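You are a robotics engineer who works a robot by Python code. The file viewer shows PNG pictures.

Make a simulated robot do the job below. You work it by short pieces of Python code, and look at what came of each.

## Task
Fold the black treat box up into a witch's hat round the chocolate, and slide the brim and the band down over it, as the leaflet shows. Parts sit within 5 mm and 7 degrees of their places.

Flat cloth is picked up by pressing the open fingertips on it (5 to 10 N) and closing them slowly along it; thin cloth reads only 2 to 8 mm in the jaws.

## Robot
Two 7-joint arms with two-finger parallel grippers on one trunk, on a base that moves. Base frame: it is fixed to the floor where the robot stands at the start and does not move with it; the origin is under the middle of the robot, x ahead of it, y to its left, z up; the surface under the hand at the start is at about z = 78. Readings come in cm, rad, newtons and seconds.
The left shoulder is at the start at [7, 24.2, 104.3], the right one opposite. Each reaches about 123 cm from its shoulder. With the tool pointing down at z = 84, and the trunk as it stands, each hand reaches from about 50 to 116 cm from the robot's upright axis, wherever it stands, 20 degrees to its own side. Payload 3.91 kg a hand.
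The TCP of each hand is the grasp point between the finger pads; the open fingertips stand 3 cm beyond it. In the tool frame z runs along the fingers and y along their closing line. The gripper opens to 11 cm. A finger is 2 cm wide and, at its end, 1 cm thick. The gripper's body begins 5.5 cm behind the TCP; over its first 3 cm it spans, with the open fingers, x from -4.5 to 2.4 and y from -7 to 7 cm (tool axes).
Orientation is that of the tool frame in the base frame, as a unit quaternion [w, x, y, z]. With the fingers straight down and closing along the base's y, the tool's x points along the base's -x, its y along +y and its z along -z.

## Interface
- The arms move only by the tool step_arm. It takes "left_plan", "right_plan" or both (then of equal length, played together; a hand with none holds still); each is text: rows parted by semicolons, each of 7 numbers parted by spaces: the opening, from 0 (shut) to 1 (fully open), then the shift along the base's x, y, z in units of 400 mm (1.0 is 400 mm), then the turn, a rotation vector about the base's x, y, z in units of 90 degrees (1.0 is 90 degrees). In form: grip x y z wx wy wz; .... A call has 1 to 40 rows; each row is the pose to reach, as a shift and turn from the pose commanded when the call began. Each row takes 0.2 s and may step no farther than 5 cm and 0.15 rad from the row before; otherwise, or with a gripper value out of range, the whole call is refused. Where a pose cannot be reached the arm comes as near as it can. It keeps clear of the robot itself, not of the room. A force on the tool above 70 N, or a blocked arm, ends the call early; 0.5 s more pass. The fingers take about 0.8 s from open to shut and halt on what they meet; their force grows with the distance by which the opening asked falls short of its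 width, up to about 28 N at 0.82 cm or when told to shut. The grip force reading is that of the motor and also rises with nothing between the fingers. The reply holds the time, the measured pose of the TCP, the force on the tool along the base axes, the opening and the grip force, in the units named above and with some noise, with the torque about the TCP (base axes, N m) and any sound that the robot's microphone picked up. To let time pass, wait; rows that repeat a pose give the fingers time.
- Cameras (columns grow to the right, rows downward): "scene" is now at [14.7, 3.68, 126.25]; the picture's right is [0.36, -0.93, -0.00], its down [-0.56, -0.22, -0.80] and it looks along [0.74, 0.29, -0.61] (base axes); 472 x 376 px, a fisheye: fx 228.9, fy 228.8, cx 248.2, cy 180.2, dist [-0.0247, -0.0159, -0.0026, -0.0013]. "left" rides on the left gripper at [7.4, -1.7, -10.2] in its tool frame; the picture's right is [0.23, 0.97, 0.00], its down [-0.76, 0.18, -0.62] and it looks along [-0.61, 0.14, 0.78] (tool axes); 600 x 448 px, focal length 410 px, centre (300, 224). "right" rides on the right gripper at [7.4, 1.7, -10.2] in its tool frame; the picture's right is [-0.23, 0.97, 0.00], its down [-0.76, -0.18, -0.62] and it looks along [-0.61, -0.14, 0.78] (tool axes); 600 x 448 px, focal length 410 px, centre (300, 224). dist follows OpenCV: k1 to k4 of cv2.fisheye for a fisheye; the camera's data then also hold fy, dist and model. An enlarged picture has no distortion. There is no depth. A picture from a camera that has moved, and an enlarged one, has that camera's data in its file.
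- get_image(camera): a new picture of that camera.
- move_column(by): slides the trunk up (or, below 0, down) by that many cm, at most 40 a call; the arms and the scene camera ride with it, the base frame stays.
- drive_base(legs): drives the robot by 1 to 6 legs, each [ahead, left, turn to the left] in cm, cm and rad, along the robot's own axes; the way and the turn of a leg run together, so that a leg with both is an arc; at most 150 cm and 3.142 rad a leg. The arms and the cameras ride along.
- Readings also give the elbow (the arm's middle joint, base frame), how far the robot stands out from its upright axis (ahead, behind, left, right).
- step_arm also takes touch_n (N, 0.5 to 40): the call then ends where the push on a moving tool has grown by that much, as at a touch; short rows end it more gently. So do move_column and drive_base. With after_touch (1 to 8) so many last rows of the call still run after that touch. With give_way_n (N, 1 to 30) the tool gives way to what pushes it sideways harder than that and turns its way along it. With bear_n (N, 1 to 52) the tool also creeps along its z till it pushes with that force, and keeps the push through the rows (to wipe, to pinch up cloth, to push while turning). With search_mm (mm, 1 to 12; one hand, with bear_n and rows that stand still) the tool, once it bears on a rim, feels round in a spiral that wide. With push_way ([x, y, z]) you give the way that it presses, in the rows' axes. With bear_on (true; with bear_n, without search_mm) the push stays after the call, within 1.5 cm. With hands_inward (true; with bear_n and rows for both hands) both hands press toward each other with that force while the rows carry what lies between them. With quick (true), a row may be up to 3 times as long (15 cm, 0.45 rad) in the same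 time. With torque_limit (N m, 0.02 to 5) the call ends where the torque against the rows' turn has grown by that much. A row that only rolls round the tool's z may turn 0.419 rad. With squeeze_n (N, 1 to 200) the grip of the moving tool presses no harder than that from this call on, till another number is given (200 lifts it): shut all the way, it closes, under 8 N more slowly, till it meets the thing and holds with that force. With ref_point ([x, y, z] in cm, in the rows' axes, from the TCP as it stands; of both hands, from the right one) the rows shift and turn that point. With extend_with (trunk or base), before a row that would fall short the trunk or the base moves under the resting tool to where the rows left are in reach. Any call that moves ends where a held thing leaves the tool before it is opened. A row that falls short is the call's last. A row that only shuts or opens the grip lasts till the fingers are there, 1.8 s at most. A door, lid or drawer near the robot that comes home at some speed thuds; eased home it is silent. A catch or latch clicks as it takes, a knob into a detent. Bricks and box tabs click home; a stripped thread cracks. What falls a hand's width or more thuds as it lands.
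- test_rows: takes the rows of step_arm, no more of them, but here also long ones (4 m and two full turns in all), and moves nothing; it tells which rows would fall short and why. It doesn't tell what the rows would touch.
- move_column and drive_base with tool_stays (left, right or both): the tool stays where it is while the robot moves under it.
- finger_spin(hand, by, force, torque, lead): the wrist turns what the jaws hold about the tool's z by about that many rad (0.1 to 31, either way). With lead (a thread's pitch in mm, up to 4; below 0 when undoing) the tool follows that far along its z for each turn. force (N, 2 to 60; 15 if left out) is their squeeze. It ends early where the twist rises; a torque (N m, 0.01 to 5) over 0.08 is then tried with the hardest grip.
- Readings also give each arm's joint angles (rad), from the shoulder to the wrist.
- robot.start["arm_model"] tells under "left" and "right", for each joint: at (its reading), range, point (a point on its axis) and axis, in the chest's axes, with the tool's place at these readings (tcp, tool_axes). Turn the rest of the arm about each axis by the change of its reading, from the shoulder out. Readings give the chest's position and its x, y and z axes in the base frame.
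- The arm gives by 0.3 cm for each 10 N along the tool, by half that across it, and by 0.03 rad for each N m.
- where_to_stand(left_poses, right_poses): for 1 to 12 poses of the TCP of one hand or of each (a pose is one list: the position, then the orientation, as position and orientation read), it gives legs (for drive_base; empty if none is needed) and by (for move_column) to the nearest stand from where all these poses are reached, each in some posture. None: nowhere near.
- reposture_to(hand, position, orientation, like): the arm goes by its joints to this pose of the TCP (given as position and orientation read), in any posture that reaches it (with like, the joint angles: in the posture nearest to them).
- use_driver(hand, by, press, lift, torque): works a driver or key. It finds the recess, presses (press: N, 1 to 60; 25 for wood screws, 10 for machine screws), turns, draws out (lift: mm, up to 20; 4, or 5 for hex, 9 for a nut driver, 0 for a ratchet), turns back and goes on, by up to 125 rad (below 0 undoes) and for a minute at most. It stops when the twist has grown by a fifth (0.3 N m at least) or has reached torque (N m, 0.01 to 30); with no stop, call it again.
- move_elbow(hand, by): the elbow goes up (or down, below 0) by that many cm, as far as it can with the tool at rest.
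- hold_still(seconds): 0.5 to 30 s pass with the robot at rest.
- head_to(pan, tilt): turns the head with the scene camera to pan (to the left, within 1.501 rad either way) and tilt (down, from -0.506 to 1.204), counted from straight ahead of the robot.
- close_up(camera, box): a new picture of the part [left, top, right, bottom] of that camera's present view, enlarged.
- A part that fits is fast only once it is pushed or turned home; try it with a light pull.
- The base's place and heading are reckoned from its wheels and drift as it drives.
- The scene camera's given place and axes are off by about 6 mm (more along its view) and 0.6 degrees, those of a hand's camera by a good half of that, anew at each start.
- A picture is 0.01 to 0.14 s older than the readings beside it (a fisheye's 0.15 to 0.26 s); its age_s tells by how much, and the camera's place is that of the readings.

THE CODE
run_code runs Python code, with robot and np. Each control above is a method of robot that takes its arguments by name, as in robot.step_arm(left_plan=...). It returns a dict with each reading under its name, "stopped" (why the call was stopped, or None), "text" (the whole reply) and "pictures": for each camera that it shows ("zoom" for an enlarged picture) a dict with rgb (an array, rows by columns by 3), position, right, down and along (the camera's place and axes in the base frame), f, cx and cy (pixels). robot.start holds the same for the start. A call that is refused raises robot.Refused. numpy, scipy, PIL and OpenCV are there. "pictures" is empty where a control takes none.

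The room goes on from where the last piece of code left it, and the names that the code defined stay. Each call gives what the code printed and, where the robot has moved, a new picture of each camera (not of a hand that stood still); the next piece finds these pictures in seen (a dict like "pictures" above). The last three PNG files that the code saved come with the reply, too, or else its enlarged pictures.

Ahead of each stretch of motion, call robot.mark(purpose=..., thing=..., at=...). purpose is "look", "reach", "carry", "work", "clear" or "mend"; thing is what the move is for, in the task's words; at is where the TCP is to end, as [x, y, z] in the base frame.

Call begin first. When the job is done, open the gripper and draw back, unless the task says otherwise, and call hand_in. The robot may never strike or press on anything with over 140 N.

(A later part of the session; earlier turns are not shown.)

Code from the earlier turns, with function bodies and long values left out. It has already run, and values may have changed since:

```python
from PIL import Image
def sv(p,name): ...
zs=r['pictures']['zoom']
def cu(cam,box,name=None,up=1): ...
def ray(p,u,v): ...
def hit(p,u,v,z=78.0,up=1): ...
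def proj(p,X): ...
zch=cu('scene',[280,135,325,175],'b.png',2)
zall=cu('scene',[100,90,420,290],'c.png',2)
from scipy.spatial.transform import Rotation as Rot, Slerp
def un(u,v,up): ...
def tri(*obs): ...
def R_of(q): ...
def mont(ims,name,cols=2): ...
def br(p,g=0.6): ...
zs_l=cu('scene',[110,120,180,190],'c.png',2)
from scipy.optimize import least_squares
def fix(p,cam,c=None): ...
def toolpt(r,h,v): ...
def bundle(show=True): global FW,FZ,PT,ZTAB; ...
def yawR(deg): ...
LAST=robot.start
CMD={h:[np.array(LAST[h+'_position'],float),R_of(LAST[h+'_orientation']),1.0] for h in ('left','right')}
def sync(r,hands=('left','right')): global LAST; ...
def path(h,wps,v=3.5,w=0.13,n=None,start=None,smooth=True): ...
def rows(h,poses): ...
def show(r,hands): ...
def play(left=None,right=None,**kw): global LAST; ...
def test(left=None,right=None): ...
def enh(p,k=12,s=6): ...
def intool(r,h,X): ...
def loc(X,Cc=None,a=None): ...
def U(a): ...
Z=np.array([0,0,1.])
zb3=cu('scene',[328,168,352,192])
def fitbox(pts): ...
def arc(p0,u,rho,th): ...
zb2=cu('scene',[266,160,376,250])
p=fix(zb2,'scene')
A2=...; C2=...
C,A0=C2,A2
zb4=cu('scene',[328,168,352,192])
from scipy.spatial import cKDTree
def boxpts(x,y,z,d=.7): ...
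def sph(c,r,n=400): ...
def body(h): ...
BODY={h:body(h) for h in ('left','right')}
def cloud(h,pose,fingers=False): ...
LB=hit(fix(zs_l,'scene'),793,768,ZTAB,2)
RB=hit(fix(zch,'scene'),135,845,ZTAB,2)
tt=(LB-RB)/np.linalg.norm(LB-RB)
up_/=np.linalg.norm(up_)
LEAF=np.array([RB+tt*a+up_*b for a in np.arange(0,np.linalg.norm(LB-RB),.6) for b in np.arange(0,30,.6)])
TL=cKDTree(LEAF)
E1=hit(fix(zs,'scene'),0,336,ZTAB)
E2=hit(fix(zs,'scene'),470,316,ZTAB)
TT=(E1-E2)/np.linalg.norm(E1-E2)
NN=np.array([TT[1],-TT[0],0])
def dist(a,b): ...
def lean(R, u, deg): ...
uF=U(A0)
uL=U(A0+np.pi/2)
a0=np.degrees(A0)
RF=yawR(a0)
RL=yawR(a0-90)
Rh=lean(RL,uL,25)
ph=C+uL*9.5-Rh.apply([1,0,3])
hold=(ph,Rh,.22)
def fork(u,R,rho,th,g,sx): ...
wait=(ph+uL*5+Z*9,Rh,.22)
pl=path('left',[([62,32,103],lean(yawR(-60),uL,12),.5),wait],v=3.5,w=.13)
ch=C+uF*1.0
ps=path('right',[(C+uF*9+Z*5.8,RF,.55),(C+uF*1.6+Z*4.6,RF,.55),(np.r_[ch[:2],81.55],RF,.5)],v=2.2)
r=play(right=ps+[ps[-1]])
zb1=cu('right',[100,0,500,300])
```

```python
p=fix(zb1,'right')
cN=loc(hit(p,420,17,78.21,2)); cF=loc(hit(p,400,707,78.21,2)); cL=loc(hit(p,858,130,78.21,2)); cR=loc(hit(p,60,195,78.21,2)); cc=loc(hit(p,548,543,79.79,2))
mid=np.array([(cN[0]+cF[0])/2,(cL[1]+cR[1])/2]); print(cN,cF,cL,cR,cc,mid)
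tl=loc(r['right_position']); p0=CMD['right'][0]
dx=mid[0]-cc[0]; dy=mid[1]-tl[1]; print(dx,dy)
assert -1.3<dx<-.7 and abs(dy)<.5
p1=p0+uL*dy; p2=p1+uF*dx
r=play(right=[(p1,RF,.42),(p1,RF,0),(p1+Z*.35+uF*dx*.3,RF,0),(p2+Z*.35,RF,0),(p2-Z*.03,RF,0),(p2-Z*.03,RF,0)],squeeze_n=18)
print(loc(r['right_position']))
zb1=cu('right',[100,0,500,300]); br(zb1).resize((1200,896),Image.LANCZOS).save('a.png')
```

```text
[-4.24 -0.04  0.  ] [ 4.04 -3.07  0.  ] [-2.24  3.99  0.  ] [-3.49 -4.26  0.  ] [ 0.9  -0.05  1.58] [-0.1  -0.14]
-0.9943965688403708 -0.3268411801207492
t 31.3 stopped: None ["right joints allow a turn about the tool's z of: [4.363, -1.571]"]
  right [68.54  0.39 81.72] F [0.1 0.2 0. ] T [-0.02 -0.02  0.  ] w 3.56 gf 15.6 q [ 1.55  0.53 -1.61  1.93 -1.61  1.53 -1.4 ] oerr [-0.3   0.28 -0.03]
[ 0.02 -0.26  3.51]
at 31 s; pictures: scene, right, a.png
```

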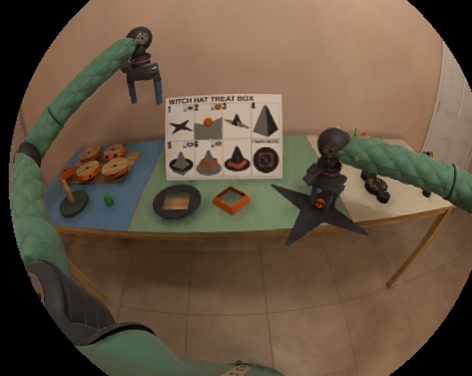

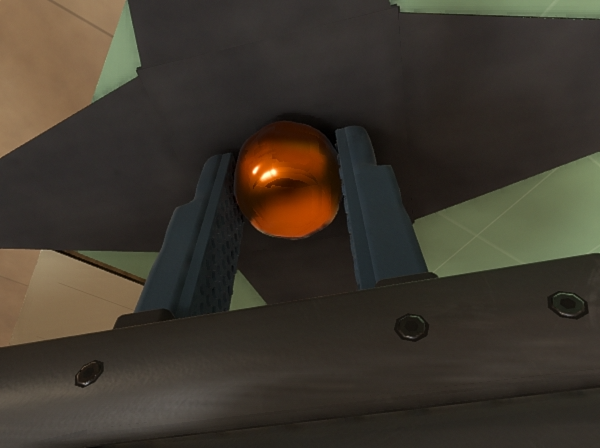

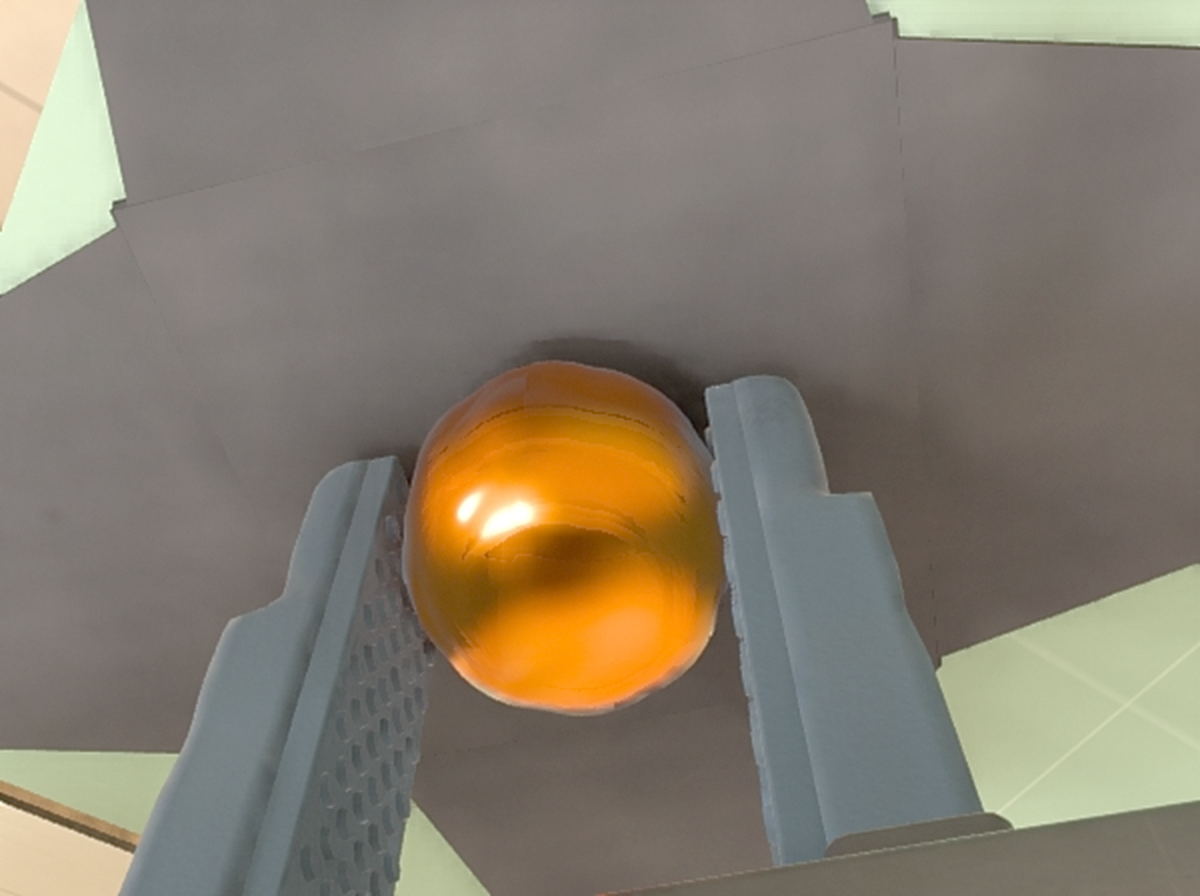

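```python
p=fix(zb1,'right')
C2,A2=fitbox({k:hit(p,*uv,78.21,2) for k,uv in dict(cNR=(110,210),cNL=(895,19),cFL=(942,667)).items()})
print('choc',loc(hit(p,566,538,79.9,2),C2,A2))
C,A0=C2,(A0+A2)/2
uF=U(A0);uL=U(A0+np.pi/2); a0=np.degrees(A0); RF=yawR(a0); RL=yawR(a0-90)
p2=CMD['right'][0]-Z*.12
robot.mark(purpose='clear',thing='chocolate',at=list(p2+uF*4+Z))
r=play(right=[(p2,RF,0),(p2,RF,.42),(p2,RF,.52),(p2+Z*.7+uF*1,RF,.52),(p2+Z*1.2+uF*3.5,RF,.52)])
sync(r,['left'])
Rh=lean(RL,uL,25); ph=C+uL*9.5-Rh.apply([1,0,3])
pl=path('left',[([62,32,103],lean(yawR(-60),uL,12),.5),(ph+uL*3+Z*9,Rh,.22),(ph+Z*1.2,Rh,.22)],v=3.3,w=.13)
f0=fork(uF,RF,10.5,0,.36,1)
pr=path('right',[(f0[0]-uF*6+Z*1.9,RF,.45),(f0[0]+Z*1.3,RF,.36)],v=2)
robot.mark(purpose='reach',thing='left flap of the treat box, to hold it down',at=list(ph))
r=play(left=pl,right=pr)
print(loc(r['right_position']),loc(r['left_position']))
zb1=cu('right',[100,0,500,300]); br(zb1).resize((1200,896),Image.LANCZOS).save('a.png')
zb2=cu('scene',[256,140,376,250]); br(zb2).resize((944,944),Image.LANCZOS).save('b.png')
```

```text
box [68.34  0.59] -19.81106462973796 res 0.17282408458009968
choc [-0.14 -0.07  1.69]
t 33.1 stopped: None ["right joints allow a turn about the tool's z of: [4.363, -1.396]"]
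  right [71.8  -0.82 82.7 ] F [ 0.3 -0.6  0.5] T [-0.01  0.    0.01] w 5.68 gf 0.0 q [ 1.55  0.54 -1.59  1.87 -1.6   1.54 -1.47] oerr [-0.13 -0.09 -0.01]
t 38.0 stopped: None ["left joints allow a turn about the tool's z of: [2.094, -3.84]", "right joints allow a turn about the tool's z of: [4.712, -1.222]"]
  left [71.56  9.94 82.83] F [-0.6 -0.8  0.2] T [0.   0.   0.01] w 2.6 gf 0.0 q [ 1.27  0.77 -1.26  1.9   1.71 -1.43 -0.83] oerr [-0.04 -0.02  0.12]
  right [83.09 -4.76 82.36] F [-0.2 -0.7  0.8] T [0.   0.   0.03] w 3.95 gf 0.1 q [ 1.56  0.51 -1.6   1.61 -1.59  1.54 -1.7 ] oerr [-0.19  0.27 -0.01]
[15.69 -0.04  4.15] [-0.13  9.88  4.62]
at 38 s; pictures: scene, right, left, a.png, b.png
```

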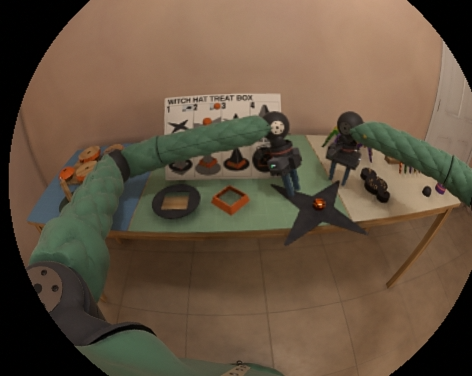

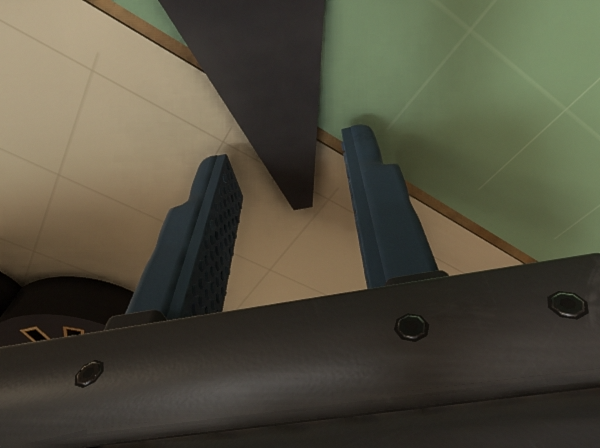

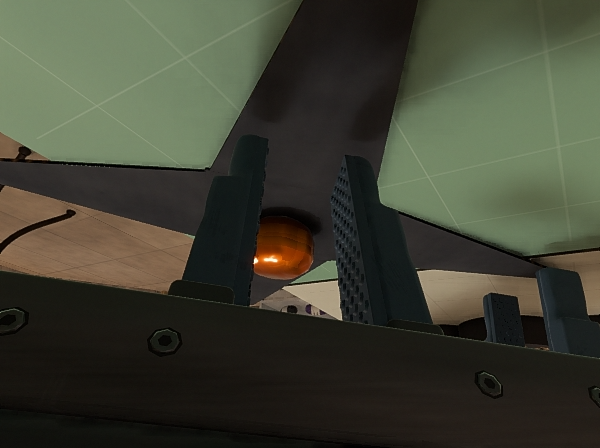

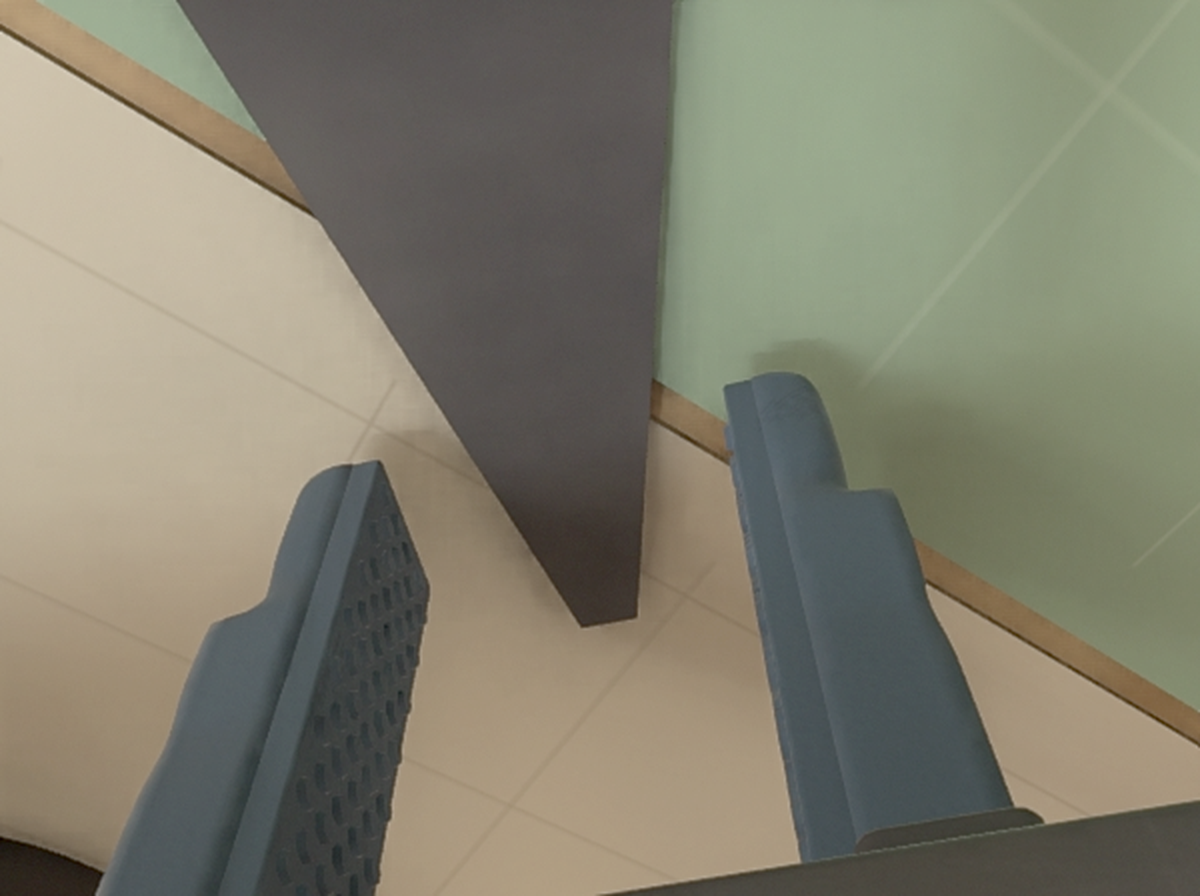

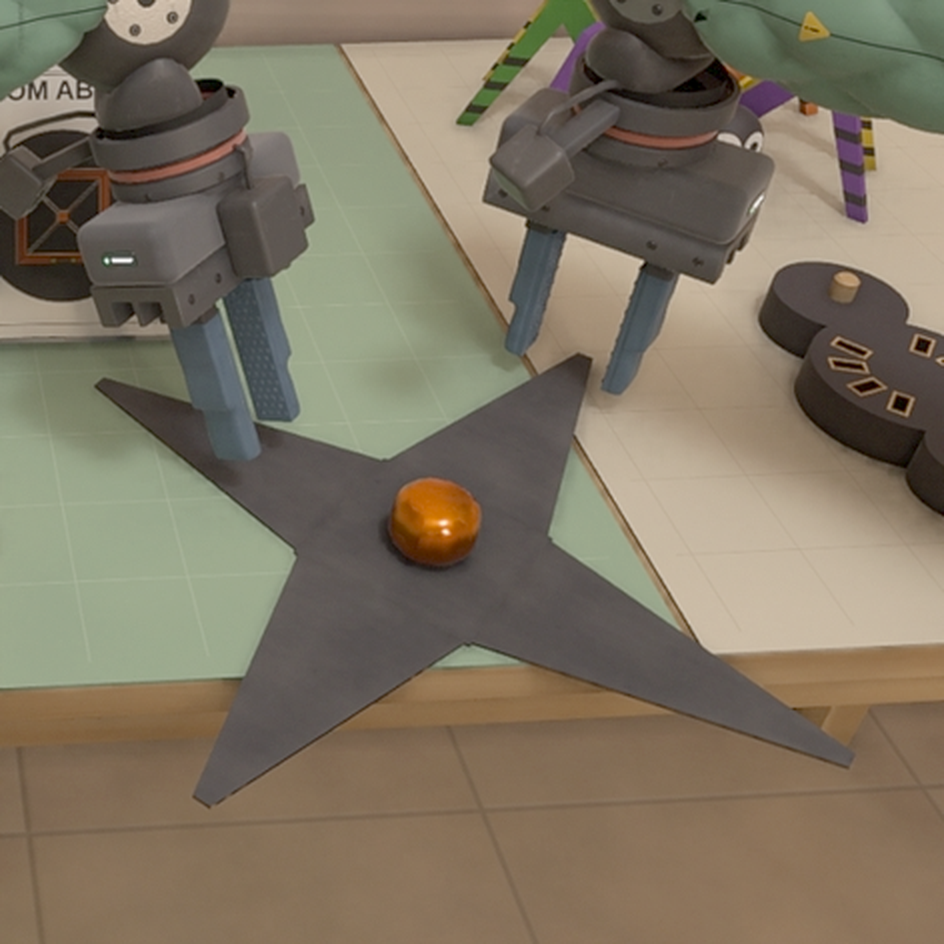

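```python
p=fix(zb1,'right'); tipF=hit(p,609,622,78.55,2); print(loc(tipF),intool(r,'right',tipF))
dy=intool(r,'right',tipF)[1]
pl0=CMD['left'][0]-Z*1.25-uL*.3+uF*.1; pr0=CMD['right'][0]+uL*dy-Z*(r['right_position'][2]-81.1)
r=play(left=path('left',[(pl0,None,None)],n=3),right=path('right',[(pr0,None,.3)],n=3))
r=play(left=[tuple(CMD['left'])]*3,bear_n=10,push_way=[0,0,-1],bear_on=True)
show(r,['right']); sync(r,['left'])
```

```text
[18.25  0.01  0.34] [-2.57  0.07  3.8 ]
t 39.1 stopped: None ["left joints allow a turn about the tool's z of: [2.094, -3.84]", "right joints allow a turn about the tool's z of: [4.712, -1.222]"]
  left [71.44  9.59 81.46] F [-0.4 -0.2  0.3] T [ 0.01 -0.02  0.  ] w 2.6 gf 0.1 q [ 1.25  0.76 -1.26  1.9   1.7  -1.42 -0.83] oerr [-0.04 -0.02  0.12]
  right [83.09 -4.59 81.01] F [ 0.2 -0.3  1. ] T [ 0.01 -0.01 -0.01] w 3.23 gf 0.0 q [ 1.55  0.51 -1.6   1.61 -1.61  1.52 -1.7 ] oerr [-0.13 -0.09 -0.13]
t 39.8 stopped: None ["left joints allow a turn about the tool's z of: [2.094, -3.84]"]
  left [71.45  9.56 81.44] F [-2.2  1.4 10.4] T [-0.01  0.09 -0.03] w 2.6 gf 0.0 q [ 1.25  0.76 -1.26  1.9   1.69 -1.42 -0.84] oerr [-0.13 -0.08  0.14]
t 39.8 stopped: None ["left joints allow a turn about the tool's z of: [2.094, -3.84]"]
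  right [83.05 -4.68 81.04] F [0.3 0.8 0.2] T [ 0.02  0.03 -0.01] w 3.23 gf 0.1 q [ 1.55  0.51 -1.6   1.61 -1.61  1.52 -1.7 ] oerr [-0.13 -0.09 -0.13]
at 40 s; pictures: scene, right, left
```

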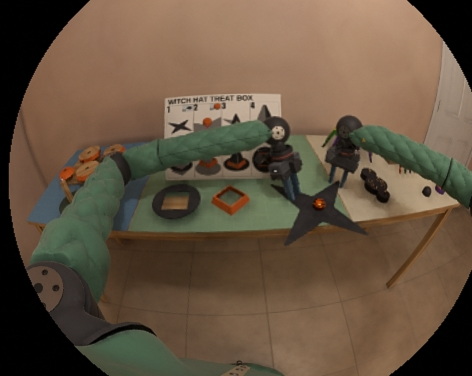

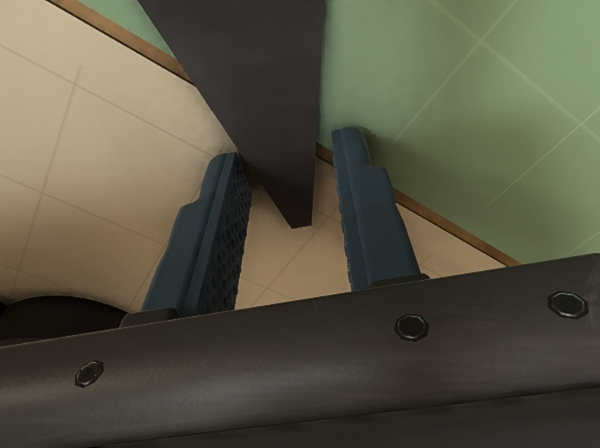

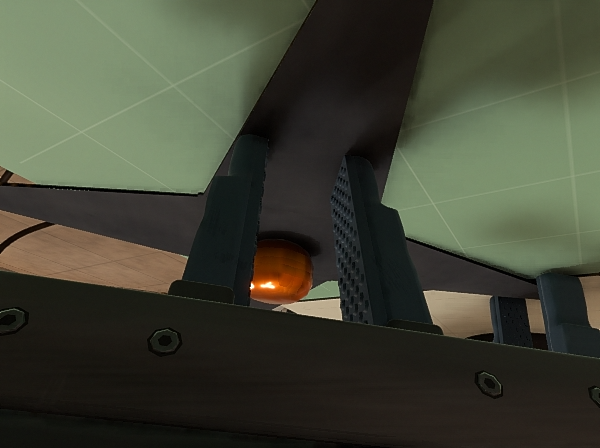

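```python
pF0=CMD['right'][0].copy(); rho=10.45
robot.mark(purpose='work',thing='far flap of the treat box',at=list(arc(pF0,uF,rho,105)))
r=play(right=[(pF0,RF,g) for g in (.26,.21)]+[(arc(pF0,uF,rho,t)-uF*min(.1,t*.01),RF,.21) for t in (1.5,4,8,13,19,25)],squeeze_n=200)
show(r,['left'])
def look():
    global zb1,zb2,zb3
    zb1=cu('right',[100,0,500,300]); br(zb1).resize((1200,896),Image.LANCZOS).save('a.png')
    zb2=cu('scene',[256,130,376,250]); br(zb2).resize((944,944),Image.LANCZOS).save('b.png')
look()
```

```text
t 42.1 stopped: None ["right joints allow a turn about the tool's z of: [4.712, -1.222]"]
  right [82.12 -4.3  85.58] F [ 0.8 -1.9  0.2] T [-0.09 -0.06 -0.03] w 2.59 gf 8.3 q [ 1.59  0.51 -1.58  1.63 -1.57  1.57 -1.68] oerr [-0.51 -0.26 -0.01]
t 42.1 stopped: None ["right joints allow a turn about the tool's z of: [4.712, -1.222]"]
  left [71.48  9.58 81.44] F [-2.1  0.6  9.4] T [0.   0.08 0.  ] w 2.6 gf 0.1 q [ 1.25  0.76 -1.26  1.9   1.69 -1.42 -0.83] oerr [ 0.03  0.16 -0.03]
at 42 s; pictures: scene, right, a.png, b.png
```

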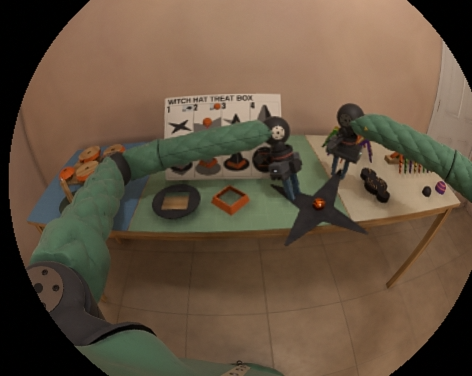

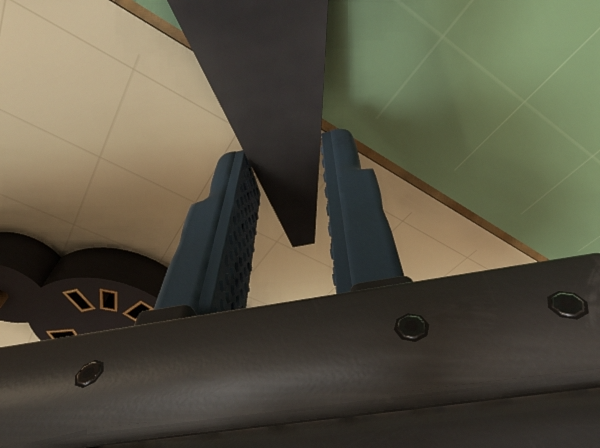

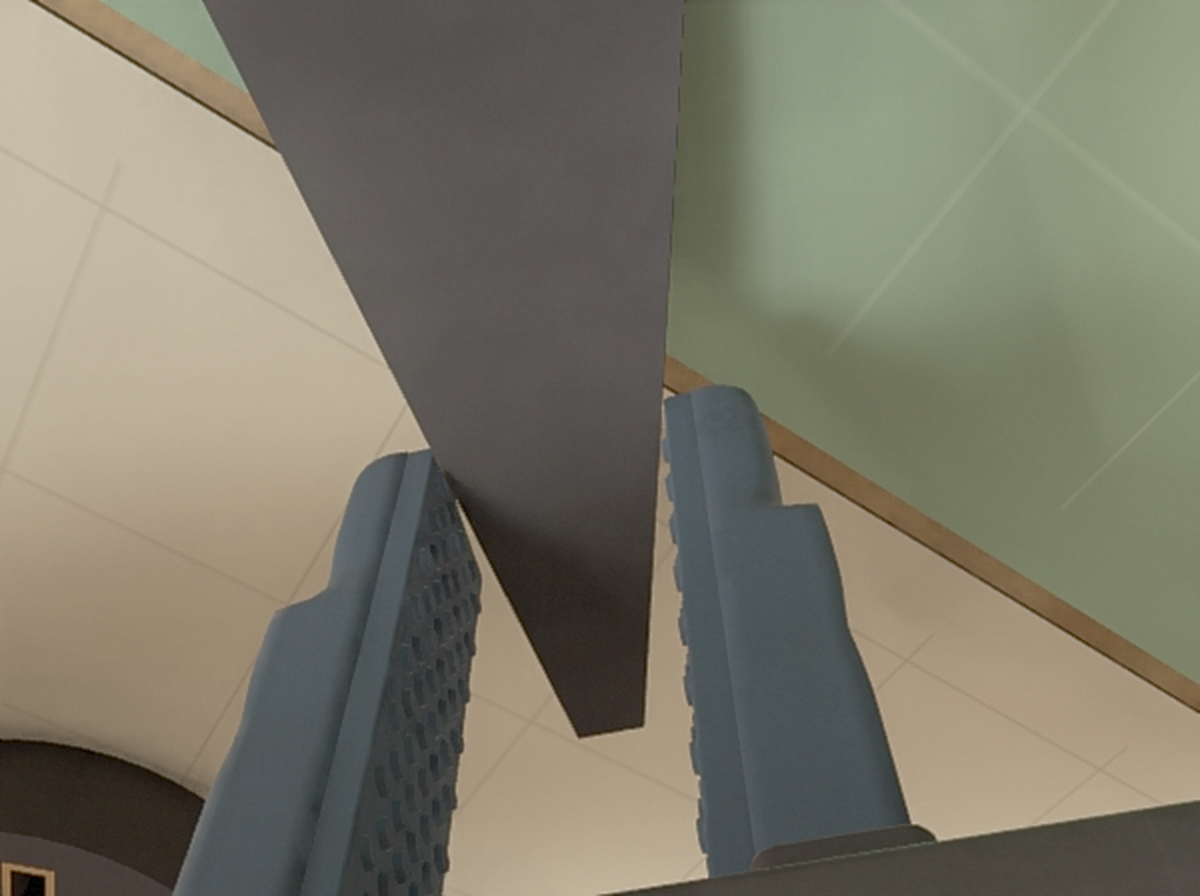

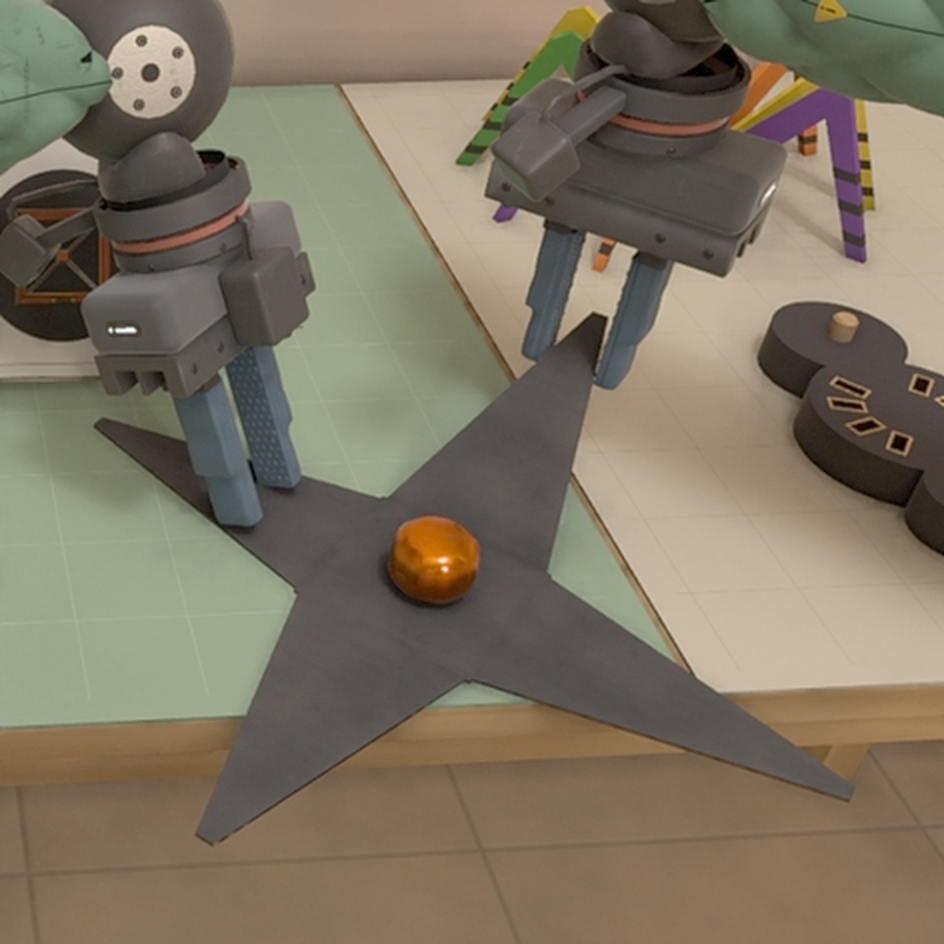

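```python
def offs(h): return np.array(LAST[h+'_position'])-CMD[h][0]
cp=np.array([1,0,2.7]); q=toolpt(r,'right',cp); l=loc(q)-[4.22,0,-.09]; th0=np.degrees(np.arctan2(l[2],l[0])); rho=np.hypot(l[0],l[2]); print(l,th0,rho,offs('right'))
o=offs('right')
def arcpose(u,R,rho,th,ln,cp,g,o=0,side=0):
    t=np.radians(th); q=C+u*(4.22+rho*np.cos(t))+Z*(rho*np.sin(t)-.09)+np.cross(Z,u)*side; Rr=lean(R,u,ln); return (q-Rr.apply(cp)-o,Rr,g)
ths=np.r_[np.linspace(th0,98,10)[1:],102.5,105]
ps=[arcpose(uF,RF,rho,t,-45*(t-th0)/(105-th0),cp,.21,o,l[1]*(105-t)/(105-th0)) for t in ths]
print([round(dist(cloud('right',q,True),cloud('left',CMD['left'],True)),1) for q in ps])
test(right=ps)
```

```text
[9.43 0.04 4.76] 26.778779114069305 10.557275002879054 [-0.02 -0.    0.09]
[np.float64(4.6), np.float64(3.6), np.float64(3.1), np.float64(3.3), np.float64(3.4), np.float64(3.4), np.float64(3.4), np.float64(3.2), np.float64(3.0), np.float64(2.8), np.float64(2.7)]
every row is in reach
at 42 s; pictures: scene
```

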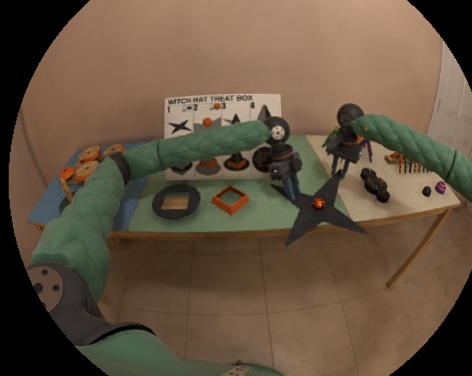

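```python
r=play(right=ps); show(r,['left'])
look()
```

```text
t 44.7 stopped: None ["right joints allow a turn about the tool's z of: [4.363, -2.094]"]
  right [68.67  0.6  90.96] F [-0.4  0.1  0.9] T [-0.03 -0.03 -0.01] w 2.37 gf 2.9 q [ 1.76  0.45 -1.76  2.15 -2.19  1.75 -1.11] oerr [ 0.28  0.31 -0.3 ]
t 44.7 stopped: None ["right joints allow a turn about the tool's z of: [4.363, -2.094]"]
  left [71.44  9.69 81.33] F [-2.   1.  11.2] T [-0.02  0.11 -0.04] w 2.6 gf 0.0 q [ 1.25  0.76 -1.26  1.89  1.69 -1.42 -0.84] oerr [-0.13  0.18 -0.03]
at 45 s; pictures: scene, right, a.png, b.png
```

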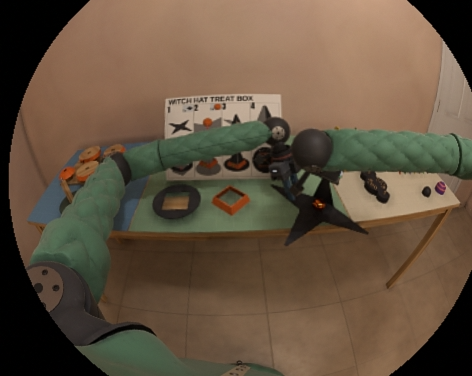

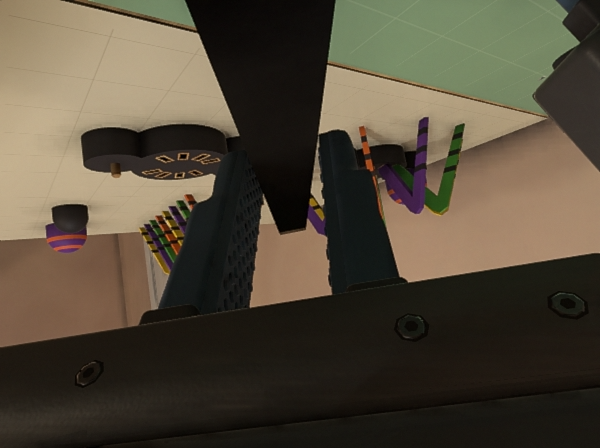

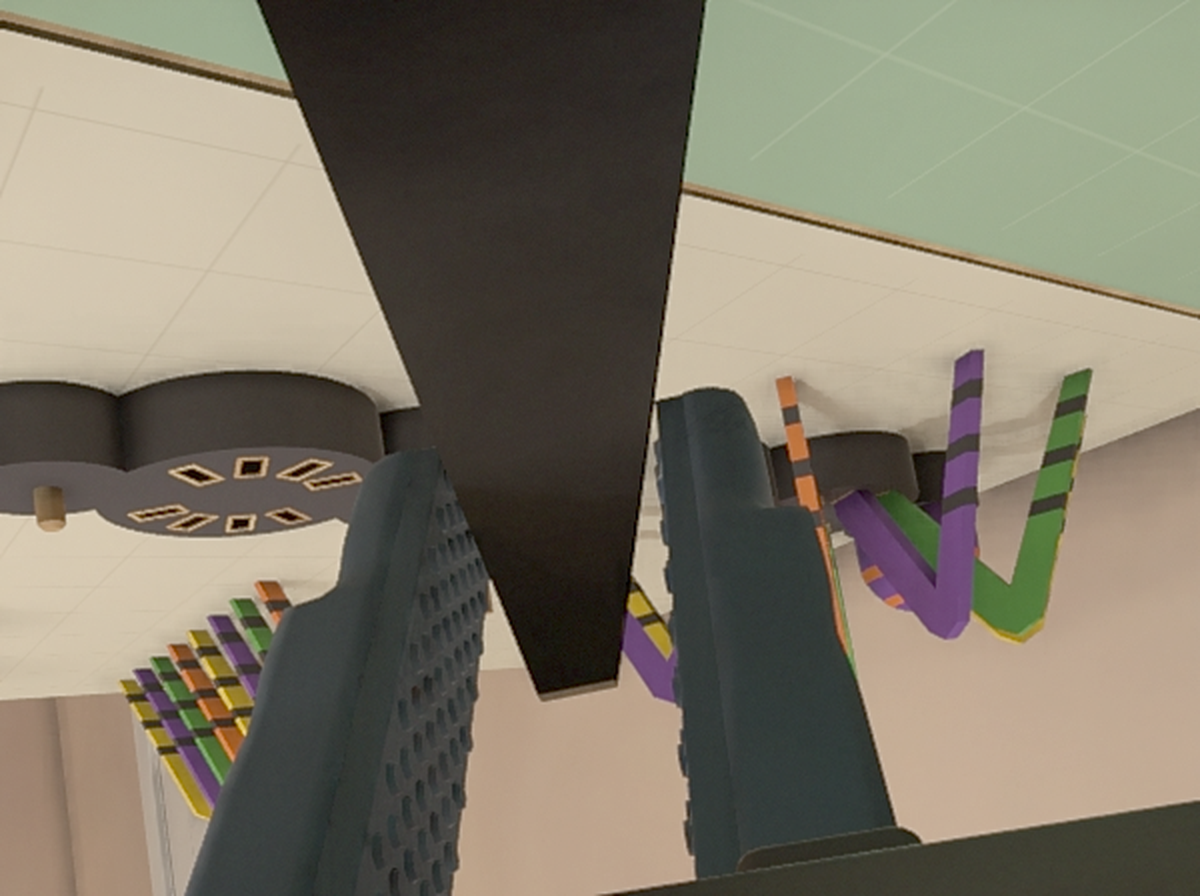

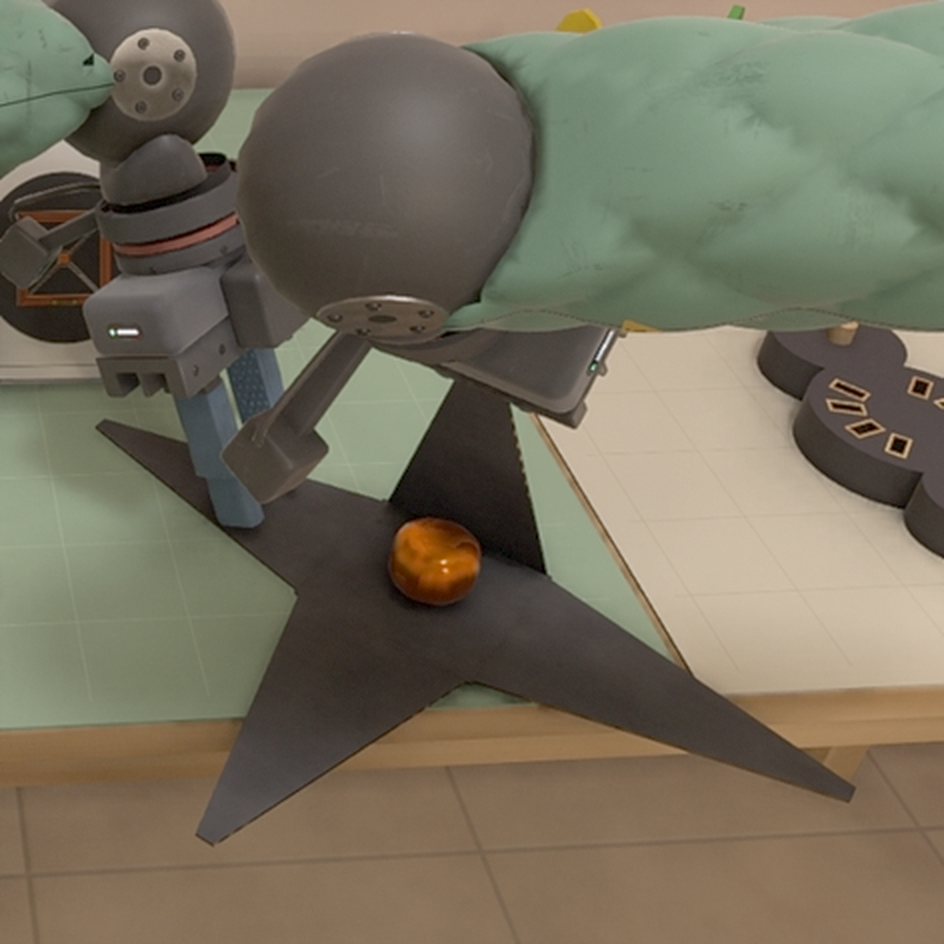

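```python
def flappt(k,th,rho,side,n=0):
    u=U(A0+k*np.pi/2); v=np.cross(Z,u); t=np.radians(th); hw=3.99-.2565*rho
    return C+u*(4.2+rho*np.cos(t)-n*np.sin(t))+Z*(rho*np.sin(t)+n*np.cos(t)-.08)+v*side*hw
def fitflap(k,obs,th=100):
    def f(x):
        o=[]
        for p,uv,side in obs:
            uv=np.array(uv)
            if side==0: o+=list((proj(p,flappt(k,x[0],14,0))-uv)/p['f']*np.linalg.norm(p['position']-C)); continue
            a=proj(p,flappt(k,x[0],7,side)); b=proj(p,flappt(k,x[0],14,side)); d=(b-a)/np.linalg.norm(b-a)
            o.append((d[0]*(uv-a)[1]-d[1]*(uv-a)[0])/p['f']*np.linalg.norm(p['position']-C))
        return o
    s=least_squares(f,[th]); return round(s.x[0],1),s.fun
print(fitflap(0,[(fix(zb2,'scene'),un(453,378,2),1),(fix(zb2,'scene'),un(510,404,2),-1)]))
zprev=zb1
r=play(right=[(CMD['right'][0],CMD['right'][1],.33)])
look()
print(fitflap(0,[(fix(zprev,'right'),un(*uv,2),s) for uv,s in [((258,0),-1),((705,0),1),((538,692),-1),((617,680),1)]]))
```

```text
(np.float64(106.4), array([-0.3 ,  0.05]))
t 45.3 stopped: None ["right joints allow a turn about the tool's z of: [4.363, -2.094]"]
  right [68.72  0.58 90.92] F [ 1.1 -0.6 -0.1] T [-0.01 -0.02  0.  ] w 3.59 gf 0.1 q [ 1.77  0.45 -1.76  2.15 -2.19  1.75 -1.11] oerr [-0.22  0.14 -0.38]
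(np.float64(101.0), array([-0.06, -0.05, -0.12,  0.09]))
at 45 s; pictures: scene, right, a.png, b.png
```

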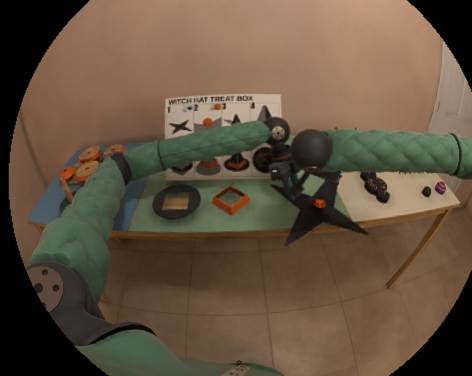

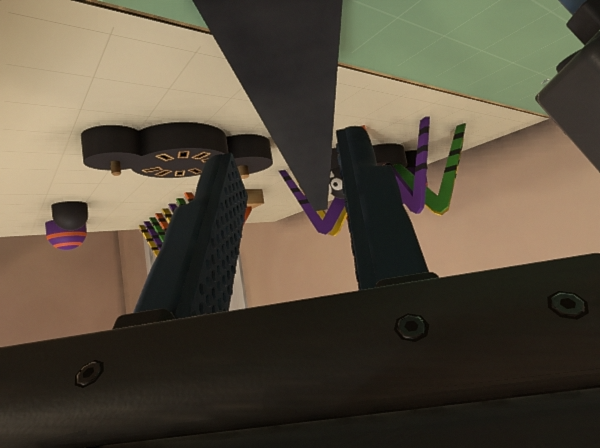

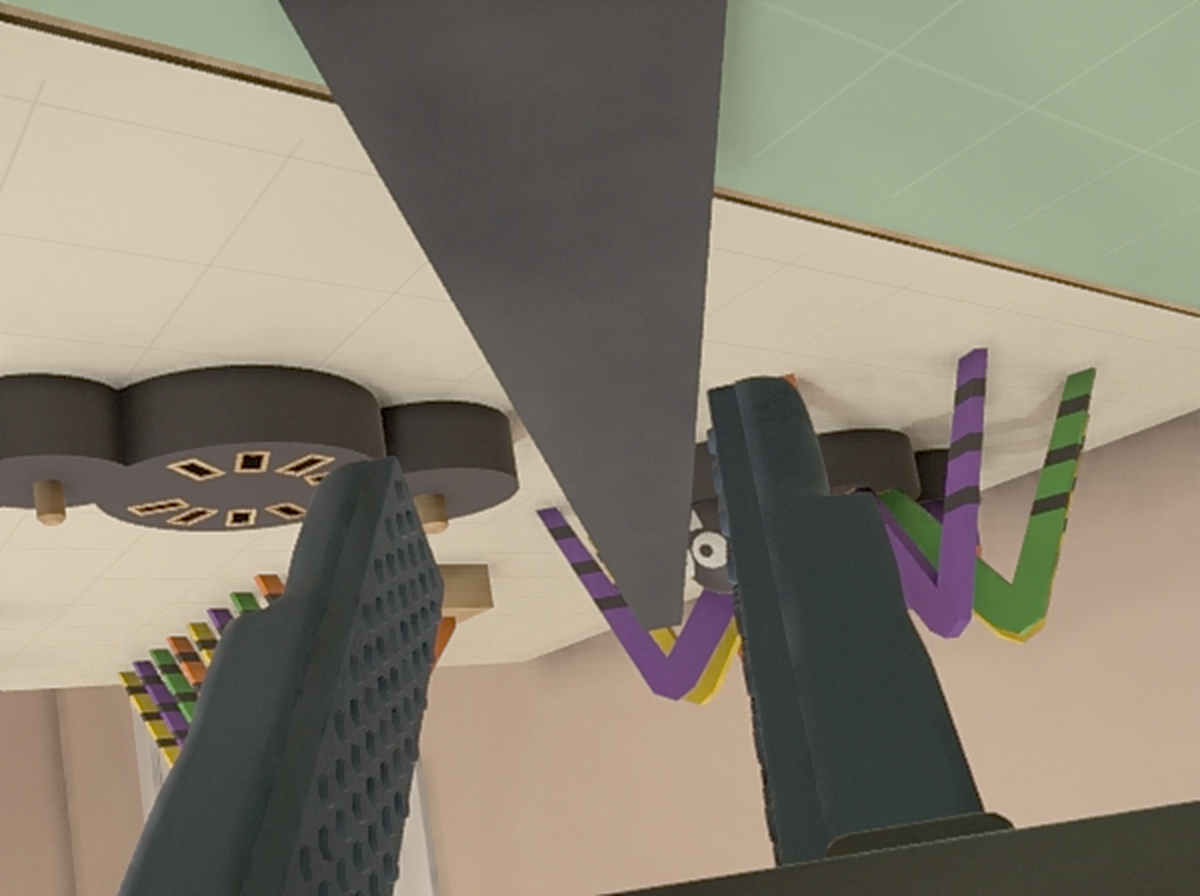

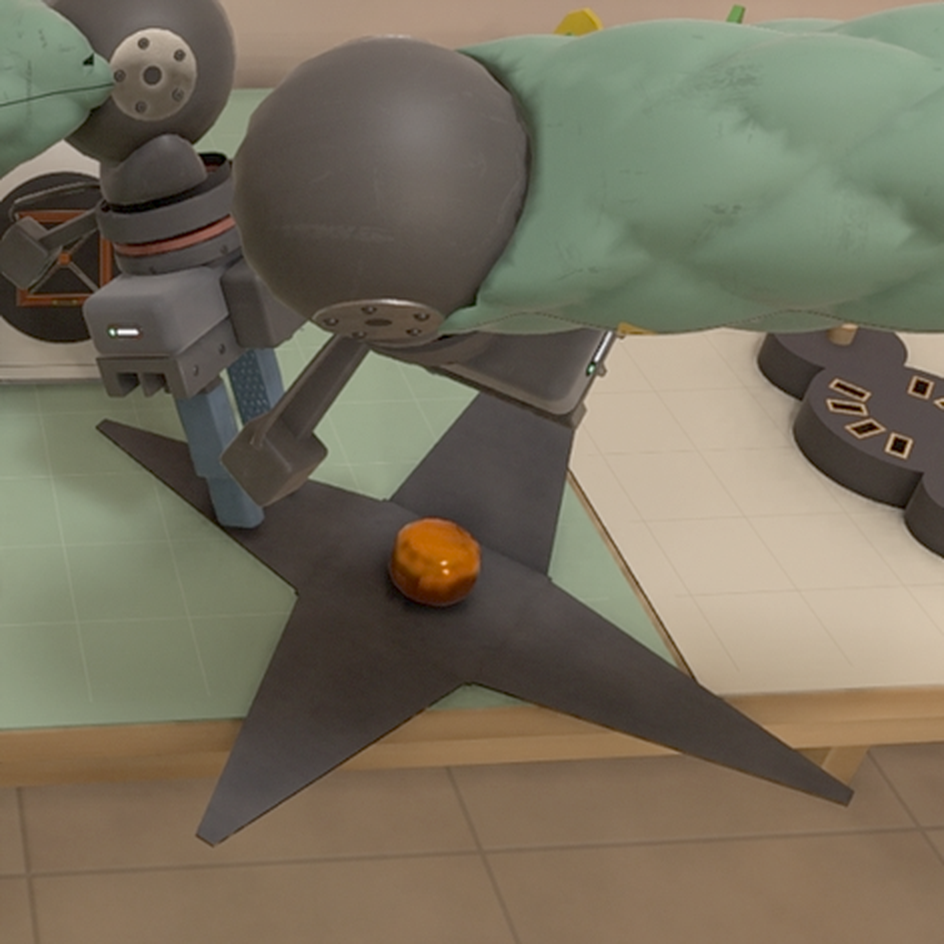

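```python
print(fitflap(0,[(fix(zb1,'right'),un(*uv,2),s) for uv,s in [((278,0),-1),((728,0),1),((662,628),0)]],70))
print(fitflap(0,[(fix(zb2,'scene'),un(479,393,2),1),(fix(zb2,'scene'),un(573,430,2),-1)],70))
import time; time.sleep(1)
look()
zb3=cu('left',[200,150,600,448]); br(zb3).resize((1200,896),Image.LANCZOS).save('c.png')
```

```text
(np.float64(51.1), array([-0.02, -0.09, -0.04,  0.  ]))
(np.float64(55.1), array([ 0.  , -0.01]))
at 45 s; pictures: a.png, b.png, c.png
```

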